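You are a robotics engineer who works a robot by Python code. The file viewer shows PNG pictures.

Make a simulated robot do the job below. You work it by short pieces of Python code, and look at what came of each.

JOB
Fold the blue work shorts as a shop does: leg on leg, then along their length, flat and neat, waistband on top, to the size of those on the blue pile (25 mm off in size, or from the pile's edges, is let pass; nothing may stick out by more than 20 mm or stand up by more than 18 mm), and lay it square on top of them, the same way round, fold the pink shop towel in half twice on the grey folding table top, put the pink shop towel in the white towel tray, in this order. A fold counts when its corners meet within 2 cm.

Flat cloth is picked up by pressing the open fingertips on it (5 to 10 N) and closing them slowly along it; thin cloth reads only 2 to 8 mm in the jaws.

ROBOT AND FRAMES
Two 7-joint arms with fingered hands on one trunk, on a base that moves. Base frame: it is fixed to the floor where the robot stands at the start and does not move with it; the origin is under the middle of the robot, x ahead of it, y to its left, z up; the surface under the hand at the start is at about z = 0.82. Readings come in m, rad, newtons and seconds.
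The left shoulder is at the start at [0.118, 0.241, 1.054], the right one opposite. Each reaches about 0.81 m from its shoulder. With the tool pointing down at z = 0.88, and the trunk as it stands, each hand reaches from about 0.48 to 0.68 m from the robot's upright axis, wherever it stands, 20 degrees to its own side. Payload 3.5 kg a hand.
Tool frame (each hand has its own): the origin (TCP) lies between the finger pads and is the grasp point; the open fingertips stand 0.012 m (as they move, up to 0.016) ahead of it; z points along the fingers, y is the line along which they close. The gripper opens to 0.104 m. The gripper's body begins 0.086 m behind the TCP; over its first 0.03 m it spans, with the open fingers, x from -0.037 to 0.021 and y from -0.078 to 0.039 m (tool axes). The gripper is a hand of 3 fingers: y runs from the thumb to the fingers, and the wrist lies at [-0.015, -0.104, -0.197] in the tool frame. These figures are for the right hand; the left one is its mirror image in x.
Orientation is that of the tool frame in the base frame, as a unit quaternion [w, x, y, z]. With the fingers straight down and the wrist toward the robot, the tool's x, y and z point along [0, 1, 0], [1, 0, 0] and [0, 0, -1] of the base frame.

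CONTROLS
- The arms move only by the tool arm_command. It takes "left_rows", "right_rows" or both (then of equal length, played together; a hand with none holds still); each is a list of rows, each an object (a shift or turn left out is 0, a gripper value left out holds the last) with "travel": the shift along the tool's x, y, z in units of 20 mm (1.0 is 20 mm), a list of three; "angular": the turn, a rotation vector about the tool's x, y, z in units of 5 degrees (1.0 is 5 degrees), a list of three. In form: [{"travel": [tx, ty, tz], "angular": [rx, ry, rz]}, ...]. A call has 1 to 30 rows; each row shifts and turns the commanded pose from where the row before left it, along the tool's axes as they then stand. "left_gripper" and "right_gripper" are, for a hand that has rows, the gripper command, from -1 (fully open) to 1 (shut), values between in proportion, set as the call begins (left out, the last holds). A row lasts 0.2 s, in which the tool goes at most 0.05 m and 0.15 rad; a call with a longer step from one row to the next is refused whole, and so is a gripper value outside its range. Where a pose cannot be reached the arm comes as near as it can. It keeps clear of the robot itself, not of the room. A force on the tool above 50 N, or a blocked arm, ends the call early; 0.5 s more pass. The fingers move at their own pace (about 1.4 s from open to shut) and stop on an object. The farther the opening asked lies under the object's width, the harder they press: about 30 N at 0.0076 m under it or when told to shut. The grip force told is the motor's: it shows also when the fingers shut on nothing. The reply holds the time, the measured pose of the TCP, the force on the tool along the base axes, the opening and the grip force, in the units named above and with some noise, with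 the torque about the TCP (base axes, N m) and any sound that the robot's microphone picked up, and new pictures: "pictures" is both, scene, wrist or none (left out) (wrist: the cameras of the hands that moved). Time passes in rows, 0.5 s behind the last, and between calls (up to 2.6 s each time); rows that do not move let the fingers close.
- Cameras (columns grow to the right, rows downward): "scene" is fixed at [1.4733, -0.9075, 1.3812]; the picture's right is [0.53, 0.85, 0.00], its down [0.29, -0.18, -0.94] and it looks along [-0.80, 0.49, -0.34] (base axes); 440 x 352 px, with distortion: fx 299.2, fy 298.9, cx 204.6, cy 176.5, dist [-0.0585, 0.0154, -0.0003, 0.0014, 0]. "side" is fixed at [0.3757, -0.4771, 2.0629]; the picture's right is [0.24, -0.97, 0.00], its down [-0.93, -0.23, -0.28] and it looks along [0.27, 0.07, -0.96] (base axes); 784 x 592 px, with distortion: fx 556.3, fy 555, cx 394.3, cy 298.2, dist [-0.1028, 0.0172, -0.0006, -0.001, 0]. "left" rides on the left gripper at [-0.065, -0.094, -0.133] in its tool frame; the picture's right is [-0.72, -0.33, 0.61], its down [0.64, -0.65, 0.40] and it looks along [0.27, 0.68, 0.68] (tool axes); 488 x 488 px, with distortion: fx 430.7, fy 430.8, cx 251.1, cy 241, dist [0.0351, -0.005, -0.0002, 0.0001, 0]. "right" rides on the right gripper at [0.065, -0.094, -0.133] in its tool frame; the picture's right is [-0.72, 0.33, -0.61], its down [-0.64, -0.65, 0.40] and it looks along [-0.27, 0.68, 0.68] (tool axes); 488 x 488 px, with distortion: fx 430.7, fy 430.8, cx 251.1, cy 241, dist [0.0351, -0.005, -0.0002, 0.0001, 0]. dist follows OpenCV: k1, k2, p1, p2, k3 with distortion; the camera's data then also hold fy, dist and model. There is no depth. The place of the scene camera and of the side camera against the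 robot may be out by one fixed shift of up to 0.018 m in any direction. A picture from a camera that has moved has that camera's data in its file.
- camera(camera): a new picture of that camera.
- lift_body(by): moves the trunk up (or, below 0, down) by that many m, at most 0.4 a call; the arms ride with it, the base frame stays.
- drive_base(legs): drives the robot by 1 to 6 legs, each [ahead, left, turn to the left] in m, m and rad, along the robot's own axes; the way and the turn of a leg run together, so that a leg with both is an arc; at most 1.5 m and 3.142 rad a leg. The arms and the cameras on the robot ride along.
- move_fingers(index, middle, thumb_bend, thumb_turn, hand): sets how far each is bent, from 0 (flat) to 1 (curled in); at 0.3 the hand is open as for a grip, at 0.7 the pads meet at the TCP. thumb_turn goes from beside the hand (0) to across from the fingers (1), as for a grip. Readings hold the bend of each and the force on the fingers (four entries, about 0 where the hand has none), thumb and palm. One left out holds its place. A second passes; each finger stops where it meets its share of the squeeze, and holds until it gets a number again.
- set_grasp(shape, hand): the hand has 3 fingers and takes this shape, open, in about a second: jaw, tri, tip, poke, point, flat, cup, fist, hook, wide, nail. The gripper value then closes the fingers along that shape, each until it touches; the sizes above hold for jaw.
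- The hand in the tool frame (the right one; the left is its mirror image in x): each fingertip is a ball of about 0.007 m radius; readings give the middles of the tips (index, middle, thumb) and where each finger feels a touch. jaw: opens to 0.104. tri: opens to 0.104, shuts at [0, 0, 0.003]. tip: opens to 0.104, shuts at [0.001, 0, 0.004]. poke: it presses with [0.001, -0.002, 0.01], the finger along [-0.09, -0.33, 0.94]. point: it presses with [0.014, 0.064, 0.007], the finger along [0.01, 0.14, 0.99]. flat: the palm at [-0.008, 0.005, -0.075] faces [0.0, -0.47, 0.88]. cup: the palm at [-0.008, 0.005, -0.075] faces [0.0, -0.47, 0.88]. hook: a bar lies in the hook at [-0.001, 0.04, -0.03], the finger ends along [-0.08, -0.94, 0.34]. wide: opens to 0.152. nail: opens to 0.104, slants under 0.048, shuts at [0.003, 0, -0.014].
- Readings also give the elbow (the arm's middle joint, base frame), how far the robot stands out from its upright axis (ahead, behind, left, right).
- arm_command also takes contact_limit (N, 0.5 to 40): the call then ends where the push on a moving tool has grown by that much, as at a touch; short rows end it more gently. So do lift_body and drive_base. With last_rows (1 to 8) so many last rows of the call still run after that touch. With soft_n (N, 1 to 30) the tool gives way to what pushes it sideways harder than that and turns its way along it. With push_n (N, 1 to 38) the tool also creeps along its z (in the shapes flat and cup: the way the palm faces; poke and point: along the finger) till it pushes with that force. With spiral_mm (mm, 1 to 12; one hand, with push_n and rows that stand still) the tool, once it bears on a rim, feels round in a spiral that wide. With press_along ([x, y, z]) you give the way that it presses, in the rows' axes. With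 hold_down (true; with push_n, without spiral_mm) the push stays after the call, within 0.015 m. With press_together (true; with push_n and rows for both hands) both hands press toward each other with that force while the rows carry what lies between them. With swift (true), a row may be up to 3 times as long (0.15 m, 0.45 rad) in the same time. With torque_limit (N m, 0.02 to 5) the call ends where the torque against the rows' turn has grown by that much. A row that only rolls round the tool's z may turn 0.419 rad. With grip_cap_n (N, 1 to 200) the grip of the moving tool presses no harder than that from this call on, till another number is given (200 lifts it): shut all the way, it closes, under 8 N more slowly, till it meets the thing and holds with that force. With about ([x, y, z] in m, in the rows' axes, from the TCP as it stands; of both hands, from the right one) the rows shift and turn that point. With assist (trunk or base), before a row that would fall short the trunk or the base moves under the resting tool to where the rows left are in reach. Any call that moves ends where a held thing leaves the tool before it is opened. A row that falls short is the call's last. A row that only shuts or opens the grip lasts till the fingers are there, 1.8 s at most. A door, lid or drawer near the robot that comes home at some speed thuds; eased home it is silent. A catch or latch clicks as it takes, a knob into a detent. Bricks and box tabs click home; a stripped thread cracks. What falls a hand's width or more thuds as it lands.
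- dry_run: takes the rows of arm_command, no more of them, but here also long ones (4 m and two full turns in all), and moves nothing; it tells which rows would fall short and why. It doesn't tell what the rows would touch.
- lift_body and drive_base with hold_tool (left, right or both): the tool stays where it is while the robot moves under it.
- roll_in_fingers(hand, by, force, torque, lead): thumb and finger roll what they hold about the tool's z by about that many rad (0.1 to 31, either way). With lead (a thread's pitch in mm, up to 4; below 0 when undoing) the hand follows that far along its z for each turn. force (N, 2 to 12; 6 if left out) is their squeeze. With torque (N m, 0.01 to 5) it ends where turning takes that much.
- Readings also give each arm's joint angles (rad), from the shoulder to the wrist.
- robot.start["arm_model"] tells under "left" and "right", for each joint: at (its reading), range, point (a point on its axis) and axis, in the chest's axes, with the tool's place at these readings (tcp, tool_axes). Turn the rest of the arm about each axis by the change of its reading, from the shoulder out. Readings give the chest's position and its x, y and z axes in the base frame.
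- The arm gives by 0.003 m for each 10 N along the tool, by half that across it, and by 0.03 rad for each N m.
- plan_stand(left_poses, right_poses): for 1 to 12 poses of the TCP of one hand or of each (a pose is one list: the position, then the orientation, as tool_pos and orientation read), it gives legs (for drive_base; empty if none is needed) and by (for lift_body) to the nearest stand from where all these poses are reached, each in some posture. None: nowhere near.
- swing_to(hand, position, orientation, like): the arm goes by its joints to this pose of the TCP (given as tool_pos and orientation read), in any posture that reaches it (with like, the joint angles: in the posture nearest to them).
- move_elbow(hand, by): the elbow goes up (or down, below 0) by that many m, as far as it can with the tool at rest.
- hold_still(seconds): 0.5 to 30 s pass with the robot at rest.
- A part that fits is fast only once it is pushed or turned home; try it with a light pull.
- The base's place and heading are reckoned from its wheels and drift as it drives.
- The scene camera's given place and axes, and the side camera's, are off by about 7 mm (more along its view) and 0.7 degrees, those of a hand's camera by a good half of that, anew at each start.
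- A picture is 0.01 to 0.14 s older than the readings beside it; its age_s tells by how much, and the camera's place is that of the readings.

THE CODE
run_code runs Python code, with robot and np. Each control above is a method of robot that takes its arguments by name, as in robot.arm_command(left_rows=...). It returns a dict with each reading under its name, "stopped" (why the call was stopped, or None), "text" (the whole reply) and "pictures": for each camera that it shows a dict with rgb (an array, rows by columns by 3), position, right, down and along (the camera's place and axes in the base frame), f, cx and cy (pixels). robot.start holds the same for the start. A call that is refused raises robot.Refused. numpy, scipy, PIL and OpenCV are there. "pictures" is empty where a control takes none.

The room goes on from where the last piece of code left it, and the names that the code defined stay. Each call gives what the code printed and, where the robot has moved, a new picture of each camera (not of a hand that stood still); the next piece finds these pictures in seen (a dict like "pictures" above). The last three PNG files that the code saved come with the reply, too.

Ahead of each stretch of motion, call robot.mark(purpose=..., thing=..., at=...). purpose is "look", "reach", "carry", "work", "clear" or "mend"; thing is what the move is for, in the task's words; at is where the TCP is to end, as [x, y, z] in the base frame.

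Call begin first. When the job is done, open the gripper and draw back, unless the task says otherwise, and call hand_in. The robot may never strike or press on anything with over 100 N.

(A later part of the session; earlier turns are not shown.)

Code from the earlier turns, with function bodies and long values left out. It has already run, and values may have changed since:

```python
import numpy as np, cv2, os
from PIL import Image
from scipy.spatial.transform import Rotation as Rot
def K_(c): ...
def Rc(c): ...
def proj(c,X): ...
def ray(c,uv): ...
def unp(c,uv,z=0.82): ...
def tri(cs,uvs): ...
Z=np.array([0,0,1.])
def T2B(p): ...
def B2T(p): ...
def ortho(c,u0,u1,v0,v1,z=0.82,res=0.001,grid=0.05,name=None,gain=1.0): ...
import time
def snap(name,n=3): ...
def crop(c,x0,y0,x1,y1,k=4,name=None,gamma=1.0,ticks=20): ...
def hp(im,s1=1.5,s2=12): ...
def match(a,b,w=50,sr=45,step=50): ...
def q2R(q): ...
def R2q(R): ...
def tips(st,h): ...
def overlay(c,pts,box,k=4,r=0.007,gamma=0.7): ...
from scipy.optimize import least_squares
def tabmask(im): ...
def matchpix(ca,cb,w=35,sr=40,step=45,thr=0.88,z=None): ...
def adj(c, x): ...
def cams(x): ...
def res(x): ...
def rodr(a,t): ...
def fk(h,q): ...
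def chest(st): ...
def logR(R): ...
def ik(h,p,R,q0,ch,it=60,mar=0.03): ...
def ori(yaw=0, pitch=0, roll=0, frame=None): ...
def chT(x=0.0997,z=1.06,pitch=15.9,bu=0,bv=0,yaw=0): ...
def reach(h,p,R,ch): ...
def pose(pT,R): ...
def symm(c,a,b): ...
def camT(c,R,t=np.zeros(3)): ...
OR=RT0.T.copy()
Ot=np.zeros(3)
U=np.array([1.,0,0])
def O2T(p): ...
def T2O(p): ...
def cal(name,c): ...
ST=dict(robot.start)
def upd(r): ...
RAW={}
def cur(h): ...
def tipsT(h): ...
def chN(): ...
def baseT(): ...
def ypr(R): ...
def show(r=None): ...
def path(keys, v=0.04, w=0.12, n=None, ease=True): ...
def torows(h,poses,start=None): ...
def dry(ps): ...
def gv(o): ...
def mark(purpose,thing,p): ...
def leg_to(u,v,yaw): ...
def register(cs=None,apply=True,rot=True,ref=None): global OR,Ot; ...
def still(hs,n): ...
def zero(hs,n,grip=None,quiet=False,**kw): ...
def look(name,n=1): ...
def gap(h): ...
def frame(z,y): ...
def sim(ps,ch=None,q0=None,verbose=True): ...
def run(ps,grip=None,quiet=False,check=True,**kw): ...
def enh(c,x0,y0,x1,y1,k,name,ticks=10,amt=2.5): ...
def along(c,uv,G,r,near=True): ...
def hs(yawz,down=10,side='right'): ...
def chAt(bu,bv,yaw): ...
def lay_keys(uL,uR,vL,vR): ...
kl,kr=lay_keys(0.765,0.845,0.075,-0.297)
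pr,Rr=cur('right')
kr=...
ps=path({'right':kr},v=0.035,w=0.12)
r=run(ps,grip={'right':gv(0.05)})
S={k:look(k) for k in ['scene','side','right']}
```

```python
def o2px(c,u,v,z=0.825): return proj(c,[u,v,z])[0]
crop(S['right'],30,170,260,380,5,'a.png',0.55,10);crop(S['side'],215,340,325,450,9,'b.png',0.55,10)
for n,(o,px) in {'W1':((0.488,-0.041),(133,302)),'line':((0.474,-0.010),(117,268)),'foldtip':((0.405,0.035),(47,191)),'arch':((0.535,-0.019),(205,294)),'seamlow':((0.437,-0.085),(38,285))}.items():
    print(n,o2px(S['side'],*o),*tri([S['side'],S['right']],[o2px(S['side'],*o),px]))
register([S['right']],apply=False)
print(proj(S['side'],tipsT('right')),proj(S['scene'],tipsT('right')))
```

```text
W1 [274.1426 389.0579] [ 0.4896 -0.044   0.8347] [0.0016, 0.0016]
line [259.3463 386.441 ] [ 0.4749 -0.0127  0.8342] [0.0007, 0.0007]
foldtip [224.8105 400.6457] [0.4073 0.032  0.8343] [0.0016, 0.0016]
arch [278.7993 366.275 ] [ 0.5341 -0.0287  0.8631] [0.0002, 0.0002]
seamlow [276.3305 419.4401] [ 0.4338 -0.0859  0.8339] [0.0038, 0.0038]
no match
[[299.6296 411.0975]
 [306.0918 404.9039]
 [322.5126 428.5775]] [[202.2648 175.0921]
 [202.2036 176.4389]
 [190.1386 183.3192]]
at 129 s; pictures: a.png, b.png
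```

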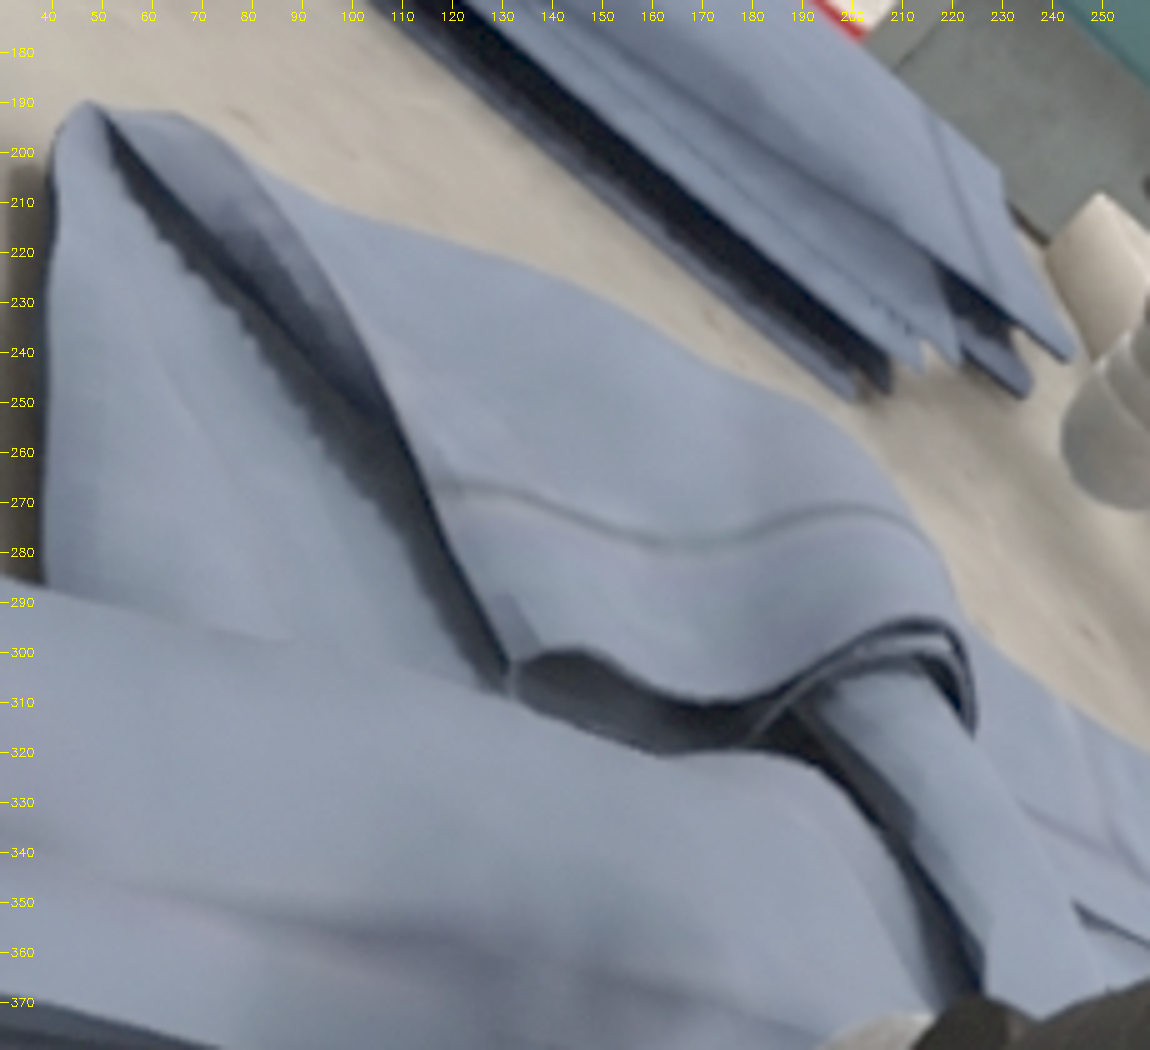

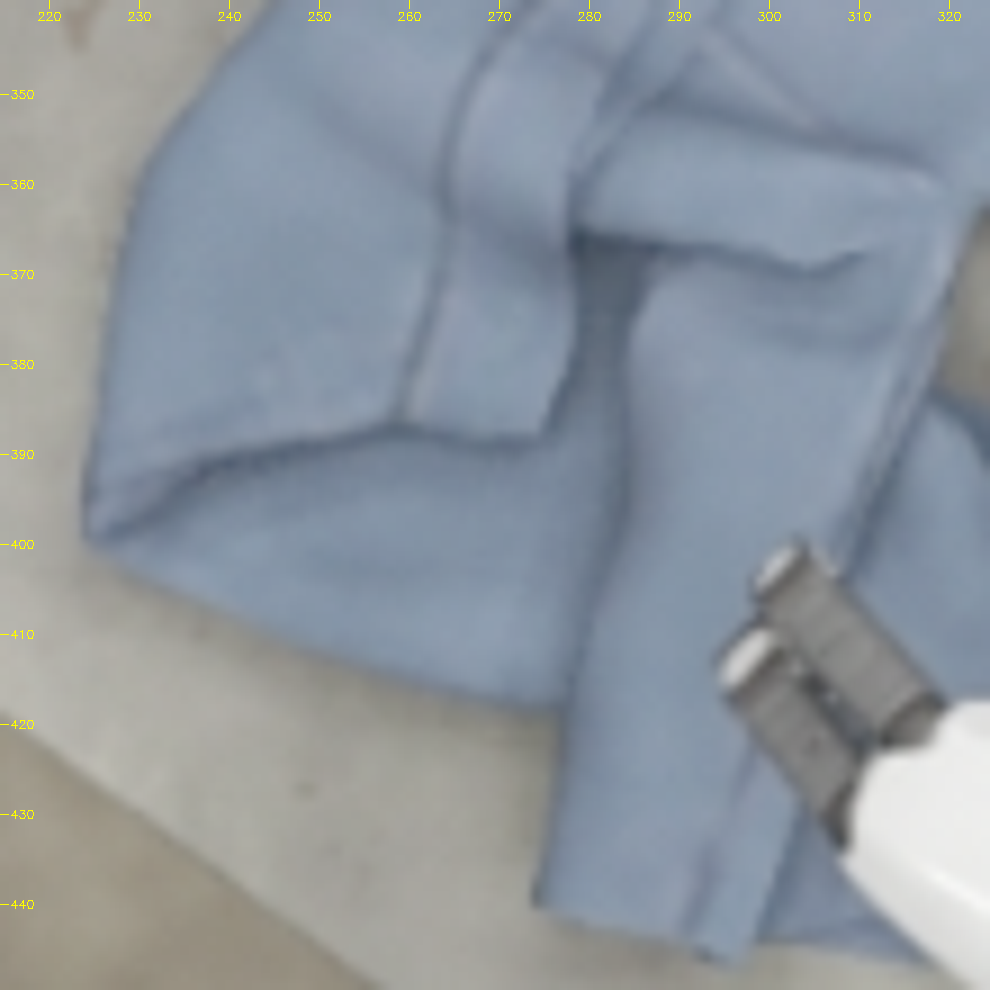

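```python
def tcp_for_thumb(pt,R,s): return np.array(pt)+R@np.array([0,s/2,-0.004])
e=np.array([0.4853,-0.035,0]);Rg=ori(45,42);hh=rodr(Z,np.radians(45))@U
P1=tcp_for_thumb(e-0.02*hh+[0,0,0.8315],Rg,0.056);P2=tcp_for_thumb(e+0.012*hh+[0,0,0.8315],Rg,0.056)
ps=path({'right':[([0.478,-0.085,0.90],ori(58,39)),(P1+[-0.002,-0.002,0.015],Rg),(P1,Rg)]},v=0.025,w=0.1)
ps['right']+=[(P1+(P2-P1)*t,Rg) for t in [0.25,0.55,0.85,1.0]]
sim(ps);print(P1,P2);dry(ps)
```

```text
sim right err 0.0518 lowest joint over table 0.936 q [-1.14  2.56  0.9   2.5   2.83  1.23 -1.15] elbow [ 0.52 -0.42  1.08]
[ 0.484  -0.0363  0.8532] [ 0.5066 -0.0137  0.8532]
dry: 12 rows; right hand would fall short: row 1, 2, 3, 4, 5, 6, 7 (row 1: joint 4 at its end (1 is at the shoulder); short by 0.008 m and 0.035 rad; another posture of the arm reaches the last pose; with assist the robot looks for a place from which the rows are in reach)
right fingertips at the last pose, as now bent (base frame): [[0.489, -0.169, 0.872], [0.497, -0.184, 0.872], [0.448, -0.195, 0.829]]
at 129 s; pictures: scene, side
```

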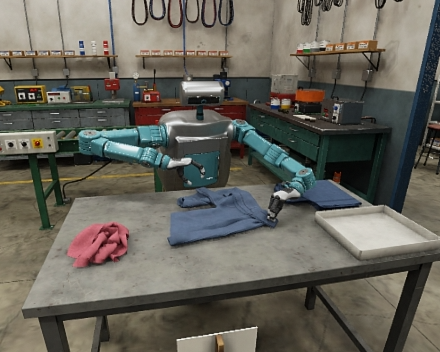

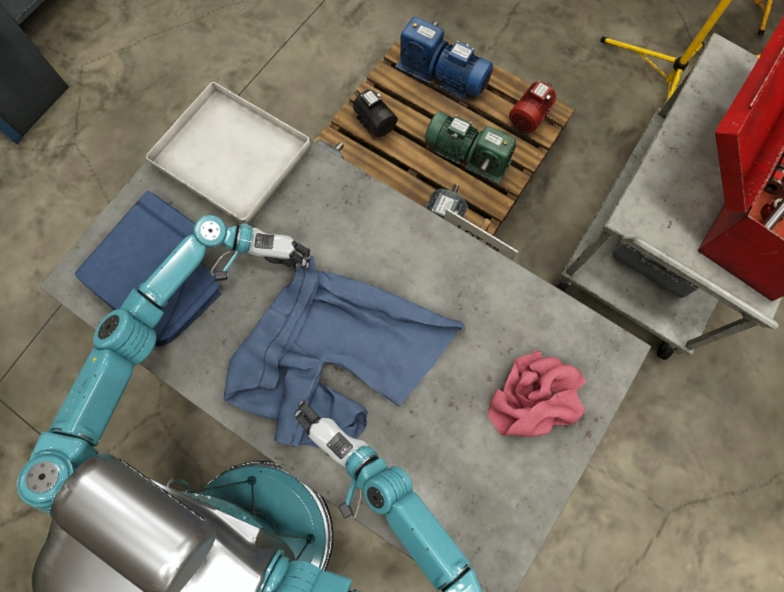

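```python
q0=np.array(ST['right_joint angles']);print(q0);cp,cR=chN()
pT,RTg=np.array([0.495,-0.135,0.925]),ori(76,37)
best=None
for seed in [[2.39,1.45,-2.31,2.4,2.2,-0.2,-0.8],[1.6,1.4,-1.5,2.4,2.2,-0.2,-0.8],[1.2,1.3,-1.1,2.4,1.0,-0.2,0.3],[1.6,1.3,-1.5,2.4,0.5,-0.2,0.8]]:
    q,n,j=ik('right',pT,RTg,seed,chN());print(q.round(2),round(n,4),j[3].round(2))
    print('   ',np.array([(cR@fk('right',q0+(q-q0)*t)[0]+cp).round(3) for t in [0.2,0.4,0.6,0.8]]).tolist())
    for b in [(0.066,-0.123,-10),(0.08,-0.2,-10)]:
        o=sim({'right':[(pT,RTg)]},chAt(*b),{'right':q},verbose=False)
        sim(ps,chAt(*b),o)
for b in [(0.066,-0.123,-10),(0.08,-0.2,-10)]: sim({'left':[cur('left')]},chAt(*b))
```

```text
[-0.66   1.691  0.737  2.51   2.18  -0.192 -0.766]
[ 2.51  1.24 -2.48  2.48  1.96  0.05 -0.47] 0.0082 [ 0.39 -0.59  1.11]
    [[0.508, -0.183, 0.927], [0.513, -0.171, 0.938], [0.503, -0.14, 0.946], [0.49, -0.119, 0.941]]
sim right err 0.0003 lowest joint over table 0.83 q [ 1.02  0.15 -1.37  2.12 -0.12 -0.96  0.88] elbow [ 0.34 -0.43  0.84]
sim right err 0.043 lowest joint over table 0.895 q [ 2.12 -0.39 -2.31  1.89  2.85  1.21 -0.64] elbow [ 0.44 -0.37  1.11]
[ 1.98  1.35 -1.9   2.48  1.41 -0.14  0.04] 0.0082 [ 0.38 -0.6   1.06]
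    [[0.505, -0.185, 0.92], [0.514, -0.185, 0.925], [0.513, -0.167, 0.93], [0.505, -0.144, 0.931]]
sim right err 0.0003 lowest joint over table 0.827 q [ 1.01  0.15 -1.36  2.12 -0.12 -0.96  0.86] elbow [ 0.34 -0.43  0.83]
sim right err 0.0002 lowest joint over table 0.83 q [ 1.03 -0.09 -1.45  1.93 -0.22 -1.02  0.94] elbow [ 0.36 -0.44  0.84]
[ 1.46  1.35 -1.33  2.48  1.46 -0.26 -0.05] 0.0082 [ 0.38 -0.6   1.03]
    [[0.502, -0.184, 0.919], [0.511, -0.188, 0.921], [0.512, -0.176, 0.925], [0.508, -0.155, 0.927]]
sim right err 0.0003 lowest joint over table 0.82 q [ 0.97  0.14 -1.32  2.12 -0.11 -0.95  0.81] elbow [ 0.33 -0.43  0.83]
sim right err 0.0002 lowest joint over table 0.819 q [ 0.97 -0.1  -1.41  1.93 -0.22 -1.01  0.87] elbow [ 0.35 -0.43  0.83]
[ 2.31  1.31 -2.25  2.48  1.13 -0.05  0.34] 0.0082 [ 0.39 -0.59  1.09]
    [[0.509, -0.186, 0.921], [0.518, -0.181, 0.928], [0.513, -0.156, 0.935], [0.502, -0.133, 0.935]]
sim right err 0.0003 lowest joint over table 0.832 q [ 1.03  0.16 -1.37  2.12 -0.12 -0.96  0.89] elbow [ 0.34 -0.44  0.84]
sim right err 0.0002 lowest joint over table 0.831 q [ 1.03 -0.09 -1.45  1.93 -0.22 -1.02  0.95] elbow [ 0.36 -0.44  0.84]
sim left err 0.0 lowest joint over table 0.957 q [ 1.2   1.03 -0.86  1.31  2.2  -0.83 -1.1 ] elbow [0.41 0.31 0.96]
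sim left err 0.0001 lowest joint over table 0.964 q [ 1.13  1.13 -0.78  1.2   2.34 -0.98 -1.27] elbow [0.4  0.26 0.97]
at 129 s; pictures: none, as the robot has not moved
```

```python
Rg=ori(66,32);h40=rodr(Z,np.radians(40))@U
P1=tcp_for_thumb(e-0.02*h40+[0,0,0.8315],Rg,0.062);P2=tcp_for_thumb(e+0.014*h40+[0,0,0.8315],Rg,0.062);print(P1,P2)
pT,RTg=np.array([0.49,-0.085,0.915]),ori(72,32)
def from_pose(h,p,R,keys,**kw):
    sv=(ST[h+'_tool_pos'],ST[h+'_orientation']);ST[h+'_tool_pos']=list(T2O(p));ST[h+'_orientation']=R2q(OR.T@R)
    try: return path({h:keys},**kw)
    finally: ST[h+'_tool_pos'],ST[h+'_orientation']=sv
pp=from_pose('right',pT,RTg,[(P1+[-0.002,-0.002,0.018],Rg),(P1,Rg)],v=0.022,w=0.1)
pp['right']+=[(P1+(P2-P1)*t,Rg) for t in [0.25,0.55,0.85,1.0]]
for seed in [[2.39,1.0,-2.31,2.4,2.2,-0.2,-0.8],[2.0,0.9,-1.9,2.4,1.5,-0.2,0.0],[2.3,0.8,-2.1,2.4,0.5,-0.3,0.8],[2.0,0.8,-1.8,2.4,0.3,-0.4,1.0]]:
    q,n,j=ik('right',pT,RTg,seed,chN());print(q.round(2),round(n,4),j[3].round(2))
    print('   ',np.array([(cR@fk('right',q0+(q-q0)*t)[0]+cp).round(3) for t in [0.2,0.4,0.6,0.8]]).tolist())
    sim(pp,None,{'right':q})
print('high branch');p2=path({'right':[(pT,RTg)]});p2['right']+=pp['right'];sim(p2);dry(p2)
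```

```text
[ 0.4798 -0.0258  0.8513] [ 0.5059 -0.0039  0.8513]
[ 2.57  0.82 -2.54  2.48  2.59  0.38 -0.83] 0.0149 [ 0.45 -0.5   1.18]
    [[0.518, -0.178, 0.947], [0.518, -0.139, 0.979], [0.483, -0.072, 0.996], [0.45, -0.035, 0.965]]
sim right err 0.0141 lowest joint over table 0.963 q [ 2.34  0.31 -2.5   2.36  2.75  0.9  -0.75] elbow [ 0.51 -0.35  1.18]
[ 1.88  1.09 -1.75  2.48  0.64 -0.41  0.92] 0.0148 [ 0.45 -0.55  1.06]
    [[0.505, -0.19, 0.915], [0.513, -0.18, 0.916], [0.51, -0.143, 0.92], [0.5, -0.102, 0.921]]
sim right err 0.014 lowest joint over table 0.963 q [ 1.68  0.7  -1.79  2.36  0.06 -0.77  1.38] elbow [ 0.51 -0.45  1.01]
[ 2.13  1.05 -2.02  2.48  0.38 -0.34  1.24] 0.0148 [ 0.45 -0.54  1.09]
    [[0.508, -0.19, 0.916], [0.515, -0.173, 0.919], [0.508, -0.129, 0.926], [0.494, -0.088, 0.926]]
sim right err 0.014 lowest joint over table 0.963 q [ 1.84  0.66 -1.97  2.36 -0.04 -0.76  1.59] elbow [ 0.52 -0.44  1.05]
[ 2.11  1.05 -2.01  2.48  0.4  -0.35  1.21] 0.0148 [ 0.45 -0.54  1.09]
    [[0.508, -0.19, 0.916], [0.515, -0.174, 0.918], [0.508, -0.13, 0.925], [0.495, -0.089, 0.926]]
sim right err 0.014 lowest joint over table 0.963 q [ 1.83  0.67 -1.95  2.36 -0.03 -0.76  1.57] elbow [ 0.51 -0.44  1.04]
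high branch
sim right err 0.0142 lowest joint over table 0.956 q [-1.08  2.56  0.91  2.36  2.85  0.77 -1.19] elbow [ 0.52 -0.43  1.1 ]
dry: 14 rows; right hand would fall short: row 2, 3, 4, 5, 6, 7 (row 2: joint 4 at its end (1 is at the shoulder); short by 0.027 m and 0.052 rad; another posture of the arm reaches the last pose; with assist the robot looks for a place from which the rows are in reach)
right fingertips at the last pose, as now bent (base frame): [[0.486, -0.151, 0.865], [0.499, -0.162, 0.865], [0.452, -0.195, 0.832]]
at 129 s; pictures: scene, side
```

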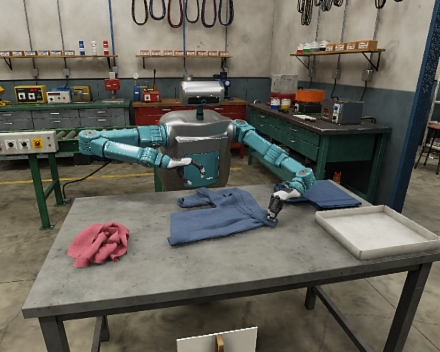

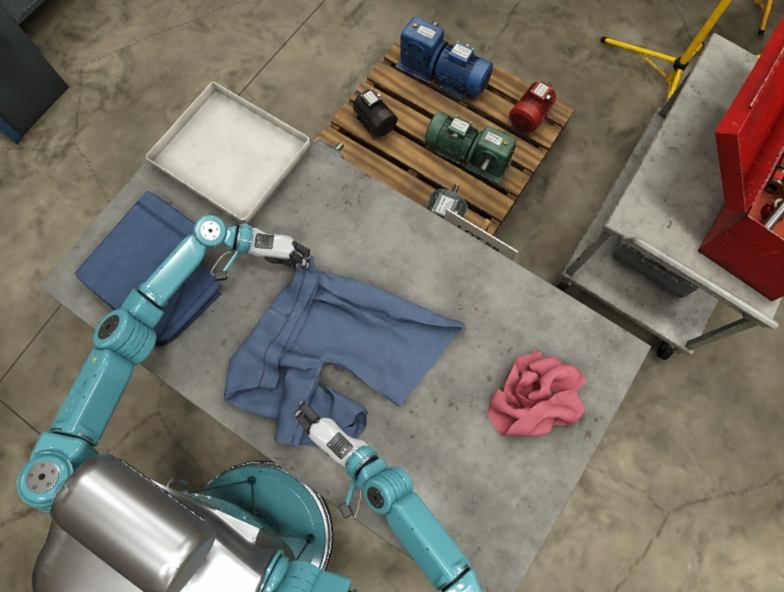

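```python
pT,RTg=np.array([0.505,-0.155,0.925]),ori(80,33)
pp=from_pose('right',pT,RTg,[([0.488,-0.07,0.905],ori(71,32)),(P1+[-0.002,-0.002,0.018],Rg),(P1,Rg)],v=0.025,w=0.1)
pp['right']+=[(P1+(P2-P1)*t,Rg) for t in [0.25,0.55,0.85,1.0]]
for seed in [[2.39,1.3,-2.31,2.4,1.0,-0.2,0.5],[2.2,1.3,-2.1,2.4,0.3,-0.2,1.2],[2.4,1.3,-2.3,2.4,0.2,-0.2,1.2]]:
    q,n,j=ik('right',pT,RTg,seed,chN());print(q.round(2),round(n,4),j[3].round(2))
    print('   ',np.array([(cR@fk('right',q0+(q-q0)*t)[0]+cp).round(3) for t in [0.2,0.4,0.6,0.8]]).tolist())
    for b in [(0.066,-0.123,-5),(0.075,-0.15,-8)]:
        o={'right':q}
        for t in np.linspace(0.1,1,10):
            bb=np.array(baseT())*(1-t)+np.array(b)*t;o=sim({'right':[(pT,RTg)]},chAt(*bb),o,verbose=False)
        sim(pp,chAt(*b),o)
```

```text
[ 2.24  1.37 -2.1   2.44  2.08 -0.24 -0.6 ] 0.0002 [ 0.37 -0.6   1.08]
    [[0.504, -0.186, 0.923], [0.512, -0.186, 0.929], [0.509, -0.17, 0.934], [0.503, -0.154, 0.933]]
sim right err 0.0002 lowest joint over table 0.963 q [ 2.31 -0.01 -2.33  2.06  2.67  0.66 -0.6 ] elbow [ 0.44 -0.37  1.17]
sim right err 0.0002 lowest joint over table 0.963 q [ 2.34 -0.17 -2.3   1.96  2.7   0.66 -0.52] elbow [ 0.43 -0.37  1.17]
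[ 2.63  1.28 -2.54  2.43 -0.52  0.14  2.03] 0.0003 [ 0.38 -0.6   1.11]
    [[0.527, -0.191, 0.926], [0.542, -0.182, 0.947], [0.529, -0.15, 0.963], [0.505, -0.129, 0.956]]
sim right err 0.0002 lowest joint over table 0.963 q [ 2.09  0.17 -2.12  2.05 -0.22 -0.56  2.04] elbow [ 0.45 -0.42  1.11]
sim right err 0.0002 lowest joint over table 0.963 q [ 2.1   0.   -2.1   1.96 -0.19 -0.56  2.09] elbow [ 0.45 -0.42  1.11]
[ 2.63  1.28 -2.54  2.43 -0.52  0.14  2.03] 0.0002 [ 0.38 -0.6   1.11]
    [[0.527, -0.191, 0.926], [0.542, -0.182, 0.947], [0.529, -0.15, 0.963], [0.505, -0.129, 0.956]]
sim right err 0.0002 lowest joint over table 0.963 q [ 2.09  0.16 -2.12  2.05 -0.22 -0.56  2.05] elbow [ 0.45 -0.42  1.11]
sim right err 0.0002 lowest joint over table 0.963 q [ 2.1   0.   -2.1   1.96 -0.19 -0.56  2.09] elbow [ 0.45 -0.42  1.11]
at 129 s; pictures: none, as the robot has not moved
```

```python
def swing(h,p,R,like):
    r=upd(robot.swing_to(hand=h,position=[float(x) for x in T2O(p)],orientation=R2q(OR.T@R),like=[float(x) for x in like]));show(r);return r
mark('reach','blue work shorts',P2)
r=swing('right',pT,RTg,[2.3,1.35,-2.2,2.44,0.3,-0.2,1.2]);print(ST['right_joint angles'])
r=upd(robot.drive_base(legs=[leg_to(0.07,-0.135,-6)],hold_tool='both'));show(r);print(ST['right_joint angles'])
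cl=look('left');cr=look('right');cs=look('side');csc=look('scene')
register([cl,cr],apply=False)
print(proj(csc,tipsT('right')),proj(cs,tipsT('right')))
crop(cr,0,150,300,450,3,'a.png',0.55,10)
Image.fromarray(np.hstack([overlay(cs,tipsT('right'),(260,360,350,450),8),overlay(csc,tipsT('right'),(170,150,230,210),12)])).save('b.png')
print(proj(cr,[0.4896,-0.044,0.8347]))
```

```text
left [0.7634 0.0747 0.847 ] [-59.9  30.2  -0.3] F [-1.5  0.3  0.2] open 0.0 grip 30.2 ff [0.0, 0.0, 0.1, 0.1, 0.1, 0.0] elb [0.4  0.24 0.98]
right [ 0.5046 -0.1552  0.9248] [80.3 33.1 -0.2] F [ 0.   0.5 -0.1] open 0.0505 grip 0.1 ff [0.0, 0.1, 0.0, 0.1, 0.1, 0.0] elb [ 0.38 -0.59  1.12]
t 135.4 base [ 0.066 -0.123 12.46 ] chest [ 0.1627 -0.1048  1.0623]
[-0.473, 1.873, 0.562, 2.435, -0.382, 0.134, 1.894]
left [0.7654 0.0714 0.848 ] [-60.2  30.4  -0.1] F [ 0.9 -0.   0.7] open 0.0 grip 30.0 ff [0.0, 0.0, 0.1, 0.0, 0.0, 0.0] elb [0.41 0.3  0.96]
right [ 0.5053 -0.1571  0.9252] [79.9 32.9 -0.1] F [-1.7  0.5 -0.1] open 0.0505 grip 0.0 ff [0.1, 0.0, 0.0, 0.0, 0.1, 0.0] elb [ 0.37 -0.59  1.12]
t 139.0 base [ 0.068 -0.139 -6.734] chest [ 0.168  -0.1497  1.0615]
[-0.988, 2.426, 1.133, 2.143, -0.202, 0.136, 1.801]
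no match
[[205.2066 175.3718]
 [205.2086 176.7536]
 [192.6027 183.3245]] [[301.4404 399.9647]
 [307.871  393.7523]
 [324.649  418.0114]]
[[106.8467 291.5603]]
at 139 s; pictures: scene, right, left, side, a.png, b.png
```

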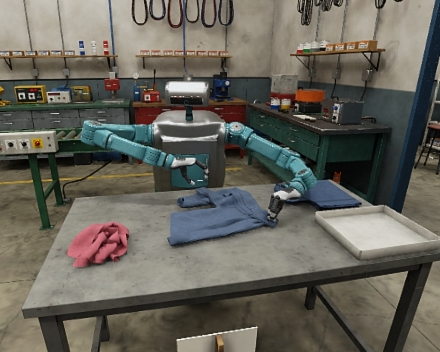

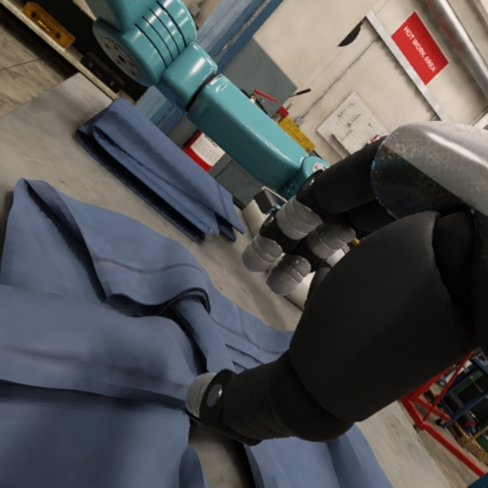

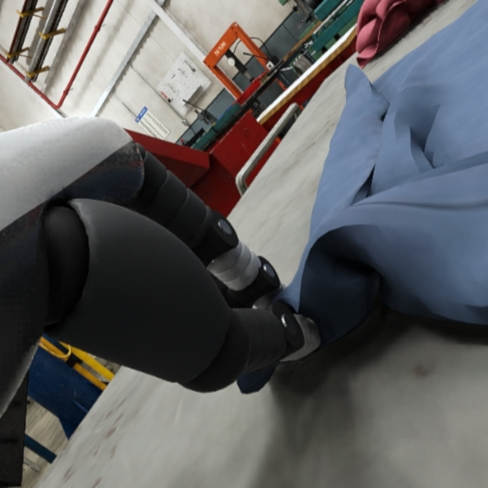

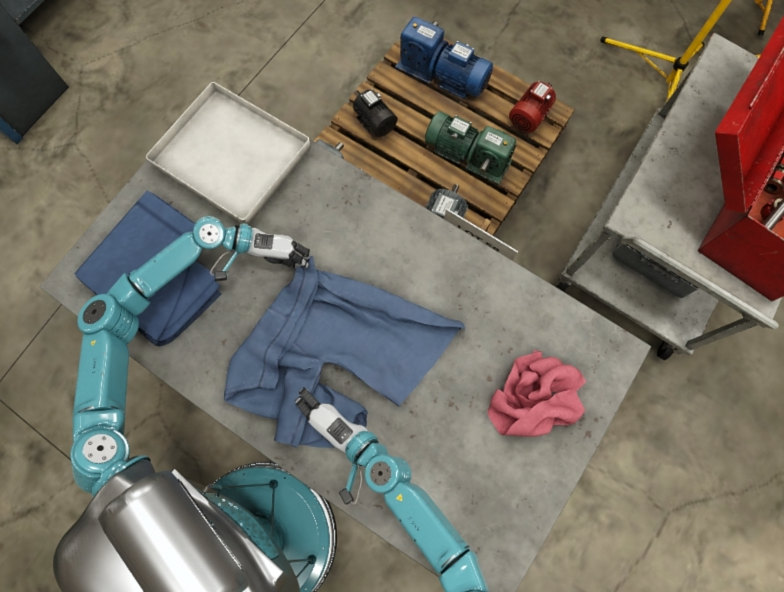

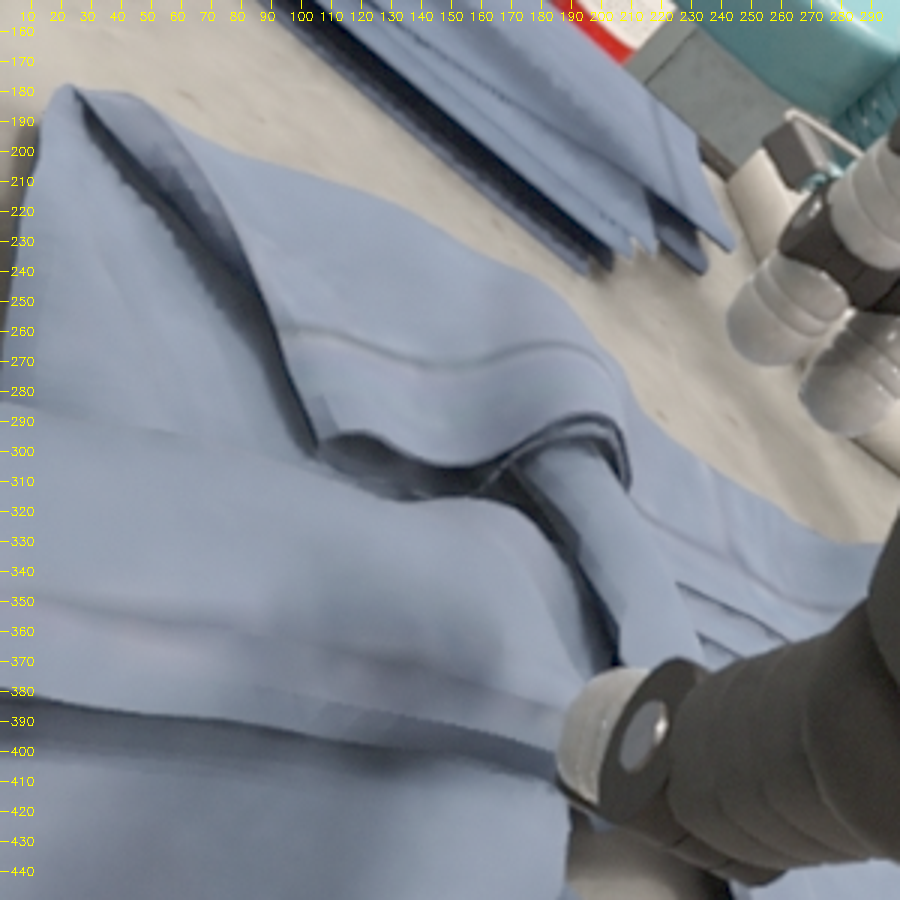

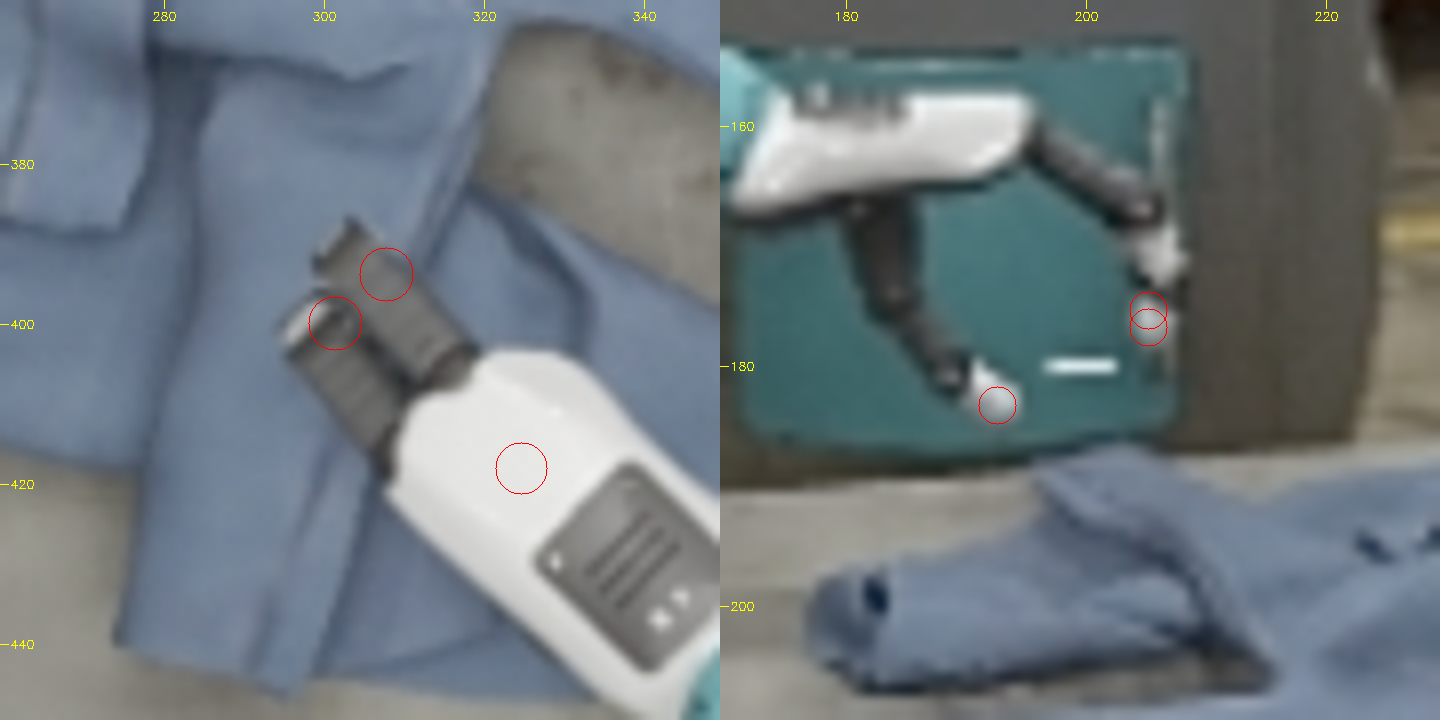

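```python
print(r['text'][-900:])
ps=path({'right':[([0.488,-0.07,0.905],ori(71,32)),(P1+[-0.002,-0.002,0.018],Rg),(P1,Rg)]},v=0.025,w=0.1)
ps['right']+=[(P1+(P2-P1)*t,Rg) for t in [0.25,0.55,0.85,1.0]]
sim(ps);dry(ps)
for b in [(0.05,-0.03,-6),(0.05,-0.05,0),(0.03,-0.05,5)]:
    print(b);sim(ps,chAt(*b));sim({'left':[cur('left')]},chAt(*b))
```

```text
0.0041]]
left_joint angles: [1.25, 0.948, -0.897, 1.253, 2.187, -0.864, -1.126]
left_elbow: [0.4849, 0.1395, 0.9619]
right_tool_pos: [0.4197, -0.321, 0.9252]
right_orientation: [0.074, 0.249, 0.926, 0.273]
right_ft_force: [-1.4, 1.0, -0.1]
right_torque: [0.01, -0.03, -0.01]
right_opening: 0.0505
right_grip_force: 0.0
right_shape: jaw
right_bend: [0.51, 0.51, 0.52, 1.0]
right_finger forces: [0.1, 0.0, 0.0, 0.0, 0.1, 0.0]
right_fingertips: [[0.0068, 0.0322, 0.0039], [-0.0109, 0.032, 0.0036], [0.0006, -0.0323, 0.0031]]
right_joint angles: [-0.988, 2.426, 1.133, 2.143, -0.202, 0.136, 1.801]
right_elbow: [0.1473, -0.6856, 1.1189]
trunk travel left (down, up): [-0.155, 0.599]
robot x, y, heading: [0.0149, -0.1551, -0.466]
stands out: [0.695, 0.24, 0.544, 0.49]
chest position: [0.1052, -0.1989, 1.0615]
chest axes: [[0.8615, -0.4291, -0.2714], [0.4459, 0.8951, 0.0001], [0.2429, -0.1211, 0.9625]]
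sim right err 0.1165 lowest joint over table 0.988 q [-1.14  2.56  1.16  2.26 -0.1  -0.32  1.7 ] elbow [ 0.41 -0.56  1.09]
dry: 12 rows; right hand would fall short: row 3, 4, 5, 6, 7, 8, 9, 10, 11, 12 (row 3: joint 2 at its end (1 is at the shoulder); short by 0.019 m and 0.035 rad; another posture of the arm reaches the last pose; with assist the robot looks for a place from which the rows are in reach)
right fingertips at the last pose, as now bent (base frame): [[0.488, -0.152, 0.865], [0.501, -0.164, 0.864], [0.454, -0.196, 0.831]]
(0.05, -0.03, -6)
sim right err 0.0166 lowest joint over table 0.963 q [-1.14  2.56  1.09  2.17 -0.2  -0.3   1.77] elbow [ 0.39 -0.45  1.08]
sim left err 0.0 lowest joint over table 0.952 q [ 1.38  0.73 -1.04  1.24  2.   -0.7  -0.92] elbow [0.43 0.36 0.96]
(0.05, -0.05, 0)
sim right err 0.0003 lowest joint over table 0.963 q [-1.11  2.56  1.02  2.22 -0.23 -0.45  1.85] elbow [ 0.43 -0.44  1.09]
sim left err 0.0001 lowest joint over table 0.951 q [ 1.43  0.55 -1.04  1.06  2.02 -0.79 -1.02] elbow [0.42 0.33 0.96]
(0.03, -0.05, 5)
sim right err 0.0003 lowest joint over table 0.963 q [-1.04  2.45  0.93  2.24 -0.33 -0.44  1.95] elbow [ 0.42 -0.43  1.1 ]
sim left err 0.0002 lowest joint over table 0.962 q [ 1.53  0.25 -1.01  0.63  2.06 -0.92 -1.23] elbow [0.41 0.28 0.98]
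at 139 s; pictures: scene, side
```

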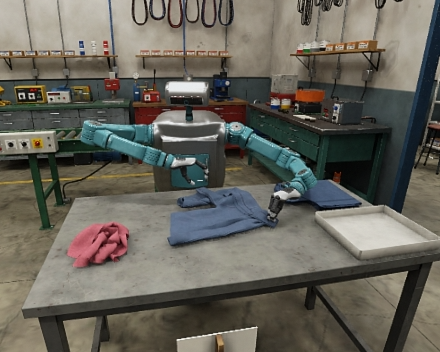

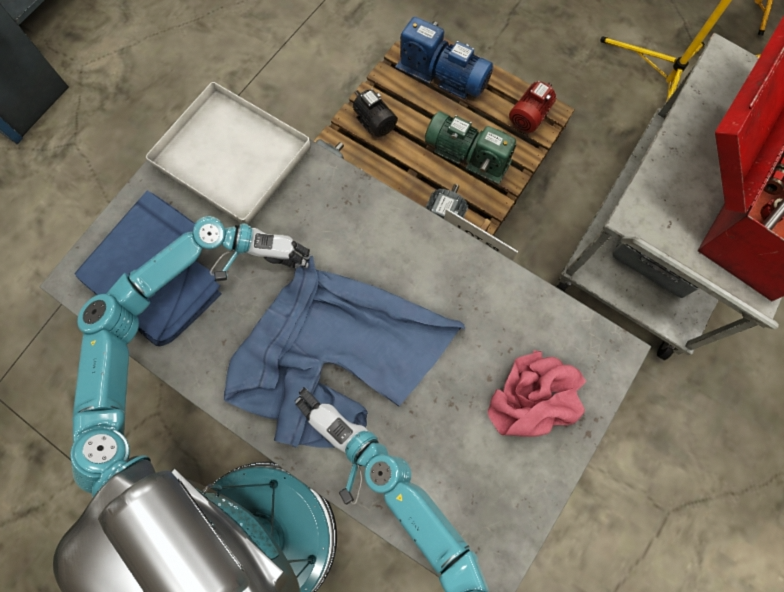

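```python
def dense(k,n=4):
    out=[]
    for (p0,R0_),(p1,R1) in zip(k[:-1],k[1:]):
        w=logR(R0_.T@R1)
        for t in np.linspace(0,1,n+1)[1:]: out.append((np.array(p0)*(1-t)+np.array(p1)*t,R0_@Rot.from_rotvec(w*t).as_matrix()))
    return out
def errs(h,poses,ch,q):
    es=[];lo=9
    for p,R in poses:
        q,n,j=ik(h,p,R,q,ch,it=15,mar=0.02);es.append(n)
        lo=min([lo]+[j[k,2] for k in (3,4,5) if j[k,0]>0.28])
    return np.array(es),q,lo
KR=[cur('right'),([0.488,-0.07,0.905],ori(71,32)),(P1,Rg),(P2,Rg),([0.46,0.05,1.05],ori(60,35)),([0.43,0.12,1.30],ori(55,45)),([0.425,-0.08,1.07],ori(50,30)),([0.425,-0.31,0.845],ori(45,15))]
KL=[cur('left'),cur('left'),cur('left'),cur('left'),([0.77,0.10,1.03],ori(-62,30)),([0.775,0.12,1.26],ori(-62,30)),([0.775,-0.06,1.05],ori(-65,20)),([0.775,-0.27,0.845],ori(-68,3))]
t0=time.time()
for b in [(0.08,0.12,-20),(0.08,0.2,-20),(0.08,0.2,-30),(0.08,0.28,-30),(0.05,0.2,-30),(0.08,0.15,-10),(0.08,0.28,-40)]:
    er,q,lo=errs('right',dense(KR,3),chAt(*b),ST['right_joint angles']);el,ql,lol=errs('left',dense(KL,3),chAt(*b),ST['left_joint angles'])
    print(b,'R',(er[2::3]*1000).round(),round(lo,2),'L',(el[2::3]*1000).round(),round(lol,2))
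print(time.time()-t0)
```

```text
(0.08, 0.12, -20) R [ 0.  0.  0.  0. 64.  0.  0.] 0.96 L [ 0.  0.  0.  0.  0.  0. 84.] 0.97
(0.08, 0.2, -20) R [0. 0. 0. 0. 0. 0. 0.] 0.96 L [  0.   0.   0.   0.   0.   0. 141.] 0.97
(0.08, 0.2, -30) R [ 0.  0. 12.  0. 20.  0.  0.] 0.96 L [ 0.  0.  0.  0.  0.  0. 95.] 0.97
(0.08, 0.28, -30) R [0. 0. 0. 0. 0. 0. 0.] 0.96 L [  0.   0.   0.   0.   0.   0. 141.] 0.96
(0.05, 0.2, -30) R [ 0.  6. 33.  0. 48.  0.  0.] 0.97 L [  0.   0.   0.   0.   0.   0. 107.] 0.97
(0.08, 0.15, -10) R [0. 0. 0. 0. 0. 0. 0.] 0.96 L [  0.   0.   0.   0.   0.   0. 128.] 0.97
(0.08, 0.28, -40) R [36. 36. 60.  7. 43.  0.  0.] 0.98 L [  0.   0.   0.   0.   0.   0. 107.] 0.97
1.0651390552520752
at 139 s; pictures: none, as the robot has not moved
```

```python
mark('reach','blue work shorts',P2)
r=upd(robot.drive_base(legs=[leg_to(0.08,0.16,-12)],hold_tool='both'));show(r);print(ST['right_joint angles'])
cl=look('left');cr=look('right');cs=look('side');csc=look('scene')
crop(cr,0,150,300,450,3,'a.png',0.55,10)
Image.fromarray(np.hstack([overlay(cs,tipsT('right'),(260,360,350,450),8),overlay(csc,tipsT('right'),(170,150,230,210),12)])).save('b.png')
print(proj(cr,[[0.4896,-0.044,0.8347],[0.4749,-0.0127,0.8342],[0.5341,-0.0287,0.8631]]))
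```

```text
left [0.765  0.0668 0.8486] [-60.2  30.5  -0.4] F [ 0.2 -0.7  0. ] open 0.0 grip 29.7 ff [0.0, 0.1, 0.0, 0.0, 0.0, 0.0] elb [0.52 0.46 0.97]
right [ 0.5058 -0.1608  0.9246] [79.6 32.7  0.1] F [-0.1 -0.  -0.7] open 0.0505 grip 0.2 ff [0.0, 0.0, 0.0, 0.0, 0.2, 0.0] elb [ 0.21 -0.39  1.08]
t 145.6 base [  0.082   0.157 -12.063] chest [0.1789 0.1389 1.0615]
[-0.949, 1.923, 1.068, 1.716, -0.211, 1.103, 1.534]
[[105.6753 287.3881]
 [ 92.6163 253.3525]
 [184.495  281.7389]]
at 146 s; pictures: scene, right, left, side, a.png, b.png
```

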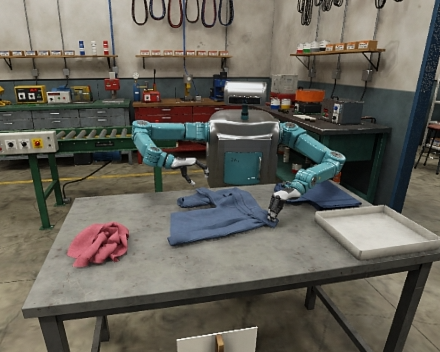

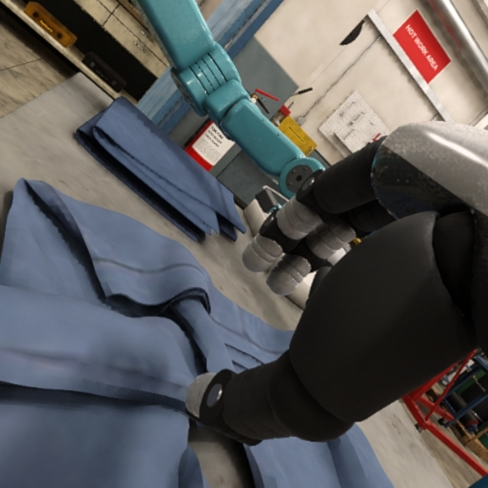

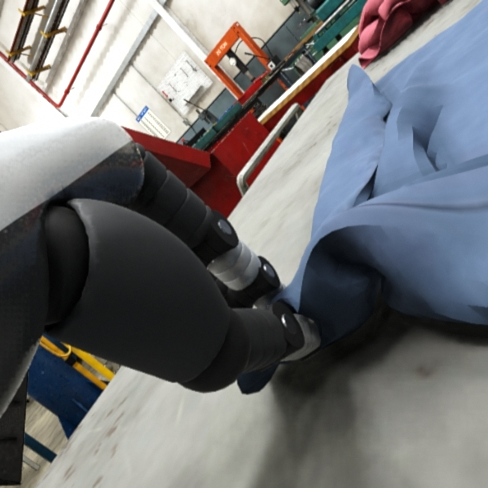

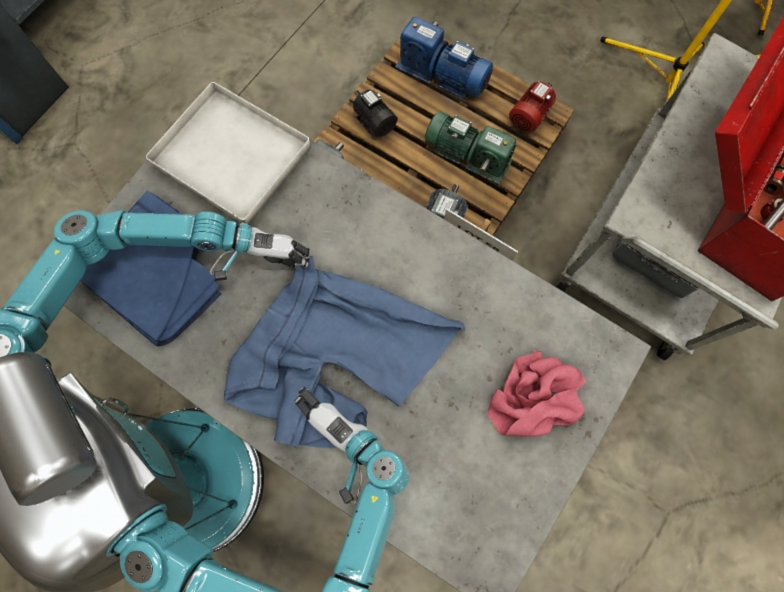

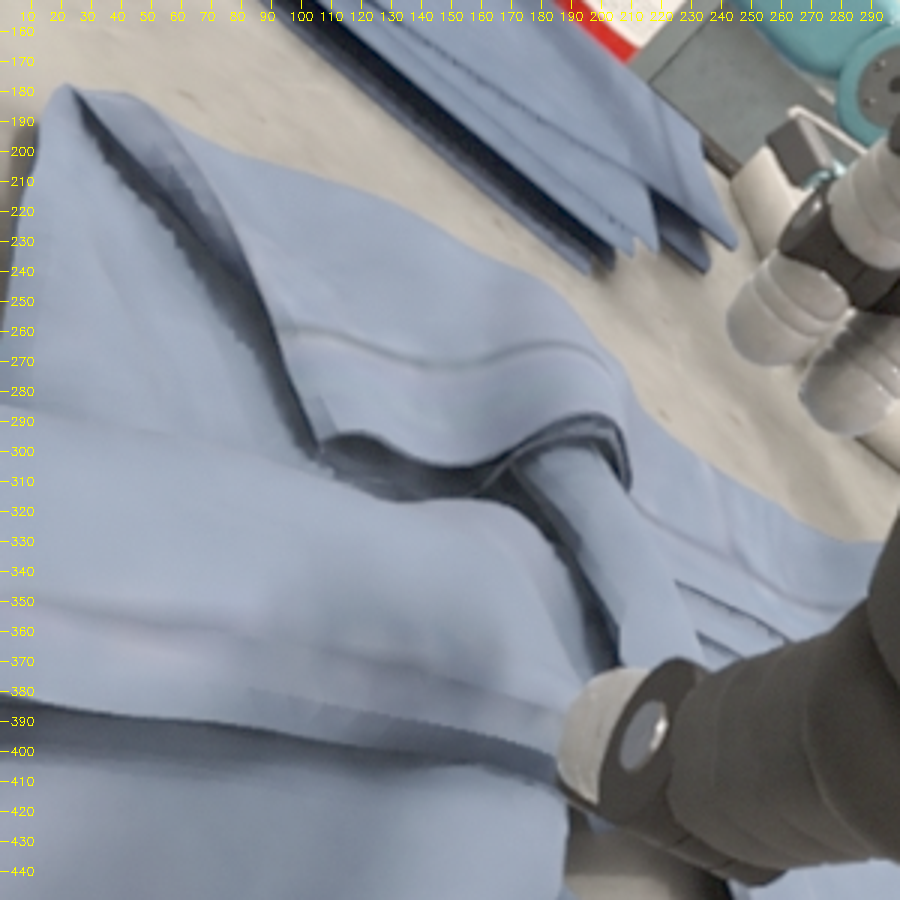

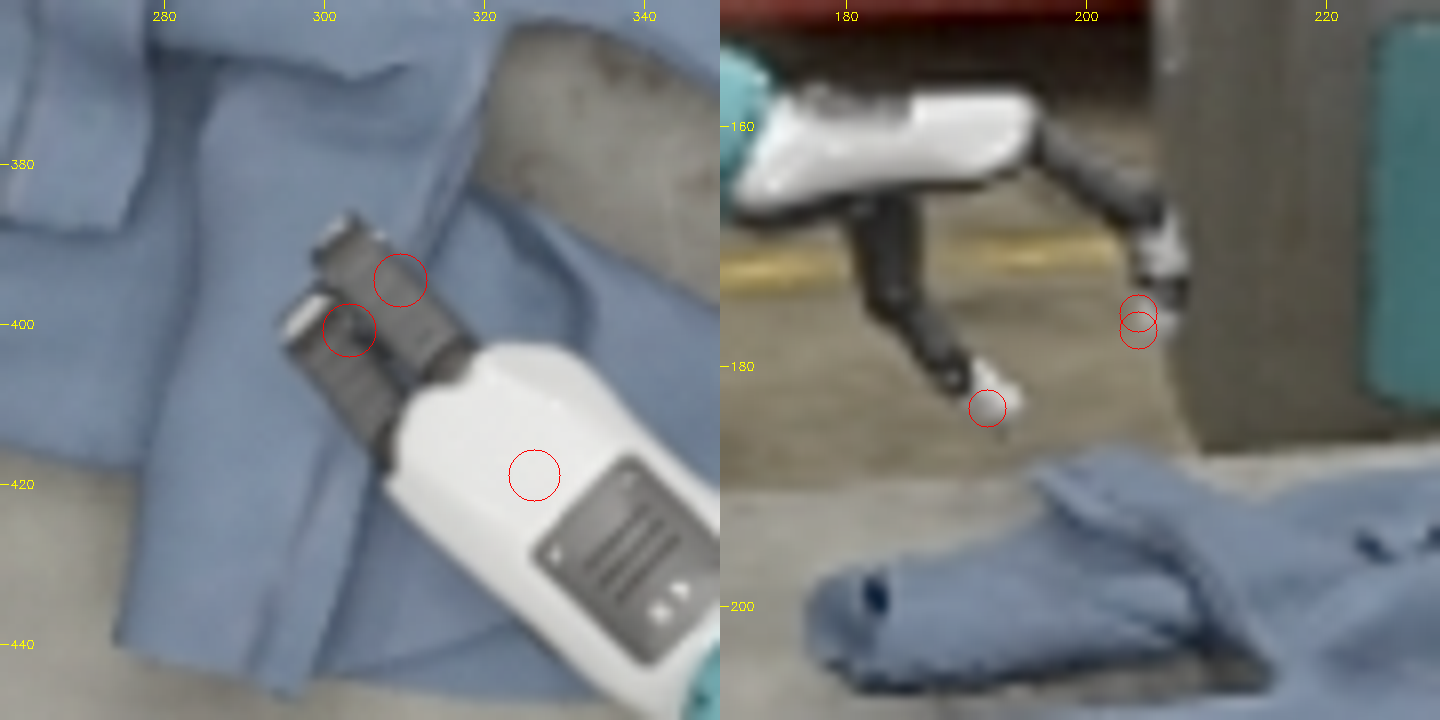

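```python
def fix_odom(before,after,w_rot=1.0):
    global OR,Ot
    A=np.array(before)[:,:2];B=np.array(after)[:,:2];c=B.mean(0)
    f=lambda x:np.r_[(((B-c)@rodr(Z,x[2])[:2,:2].T+c+x[:2]-A)/0.001).ravel(),x[2]/0.006]
    x=least_squares(f,np.zeros(3),x_scale=0.01).x;Rz=rodr(Z,x[2]);c3=np.r_[c,0]
    OR=Rz@OR;Ot=Rz@(Ot-c3)+c3+[x[0],x[1],0];print('odom fix',x)
def drive_hold(u,v,yaw,hs_=('left','right')):
    b=[cur(h)[0] for h in hs_]
    r=upd(robot.drive_base(legs=[leg_to(u,v,yaw)],hold_tool='both' if len(hs_)==2 else hs_[0]))
    if not r.get('stopped'): fix_odom(b,[cur(h)[0] for h in hs_])
    show(r);return r
fix_odom([[0.7642,0.0745,0],[0.5046,-0.1552,0]],[cur('left')[0],cur('right')[0]])
cr=cal('right',RAW['right']);print(proj(cr,[[0.4896,-0.044,0.8347],[0.4749,-0.0127,0.8342],[0.5341,-0.0287,0.8631]]))
ps=path({'right':[([0.488,-0.07,0.905],ori(71,32)),(P1+[-0.002,-0.002,0.018],Rg),(P1,Rg)]},v=0.025,w=0.1)
ps['right']+=[(P1+(P2-P1)*t,Rg) for t in [0.25,0.55,0.85,1.0]]
sim(ps);r=run(ps,grip={'right':gv(0.048)});print(tipsT('right'))
cr=look('right');crop(cr,60,200,360,488,3,'a.png',0.55,20);
```

```text
odom fix [-0.001   0.0066  0.0024]
[[105.8556 293.3949]
 [ 92.6735 258.3986]
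 [186.0113 287.2184]]
sim right err 0.0002 lowest joint over table 0.963 q [-1.14  2.09  1.04  2.17 -0.21  0.22  1.53] elbow [ 0.26 -0.37  1.07]
left [0.7641 0.0724 0.8503] [-60.2  30.5  -0.3] F [-0.1 -0.1  0.4] open 0.0 grip 29.9 ff [0.0, 0.1, 0.0, 0.0, 0.0, 0.0] elb [0.52 0.47 0.97]
right [ 0.5048 -0.0056  0.8521] [66.  32.1 -0. ] F [-0.7  0.2  0.6] open 0.049 grip 0.1 ff [0.1, 0.1, 0.1, 0.1, 0.1, 0.1] elb [ 0.26 -0.37  1.07]
t 148.5 base [  0.08    0.162 -11.925] chest [0.1774 0.1441 1.0614]
[[ 0.5112  0.023   0.8653]
 [ 0.5257  0.016   0.866 ]
 [ 0.4943 -0.0295  0.8323]]
at 149 s; pictures: scene, right, side, a.png
```

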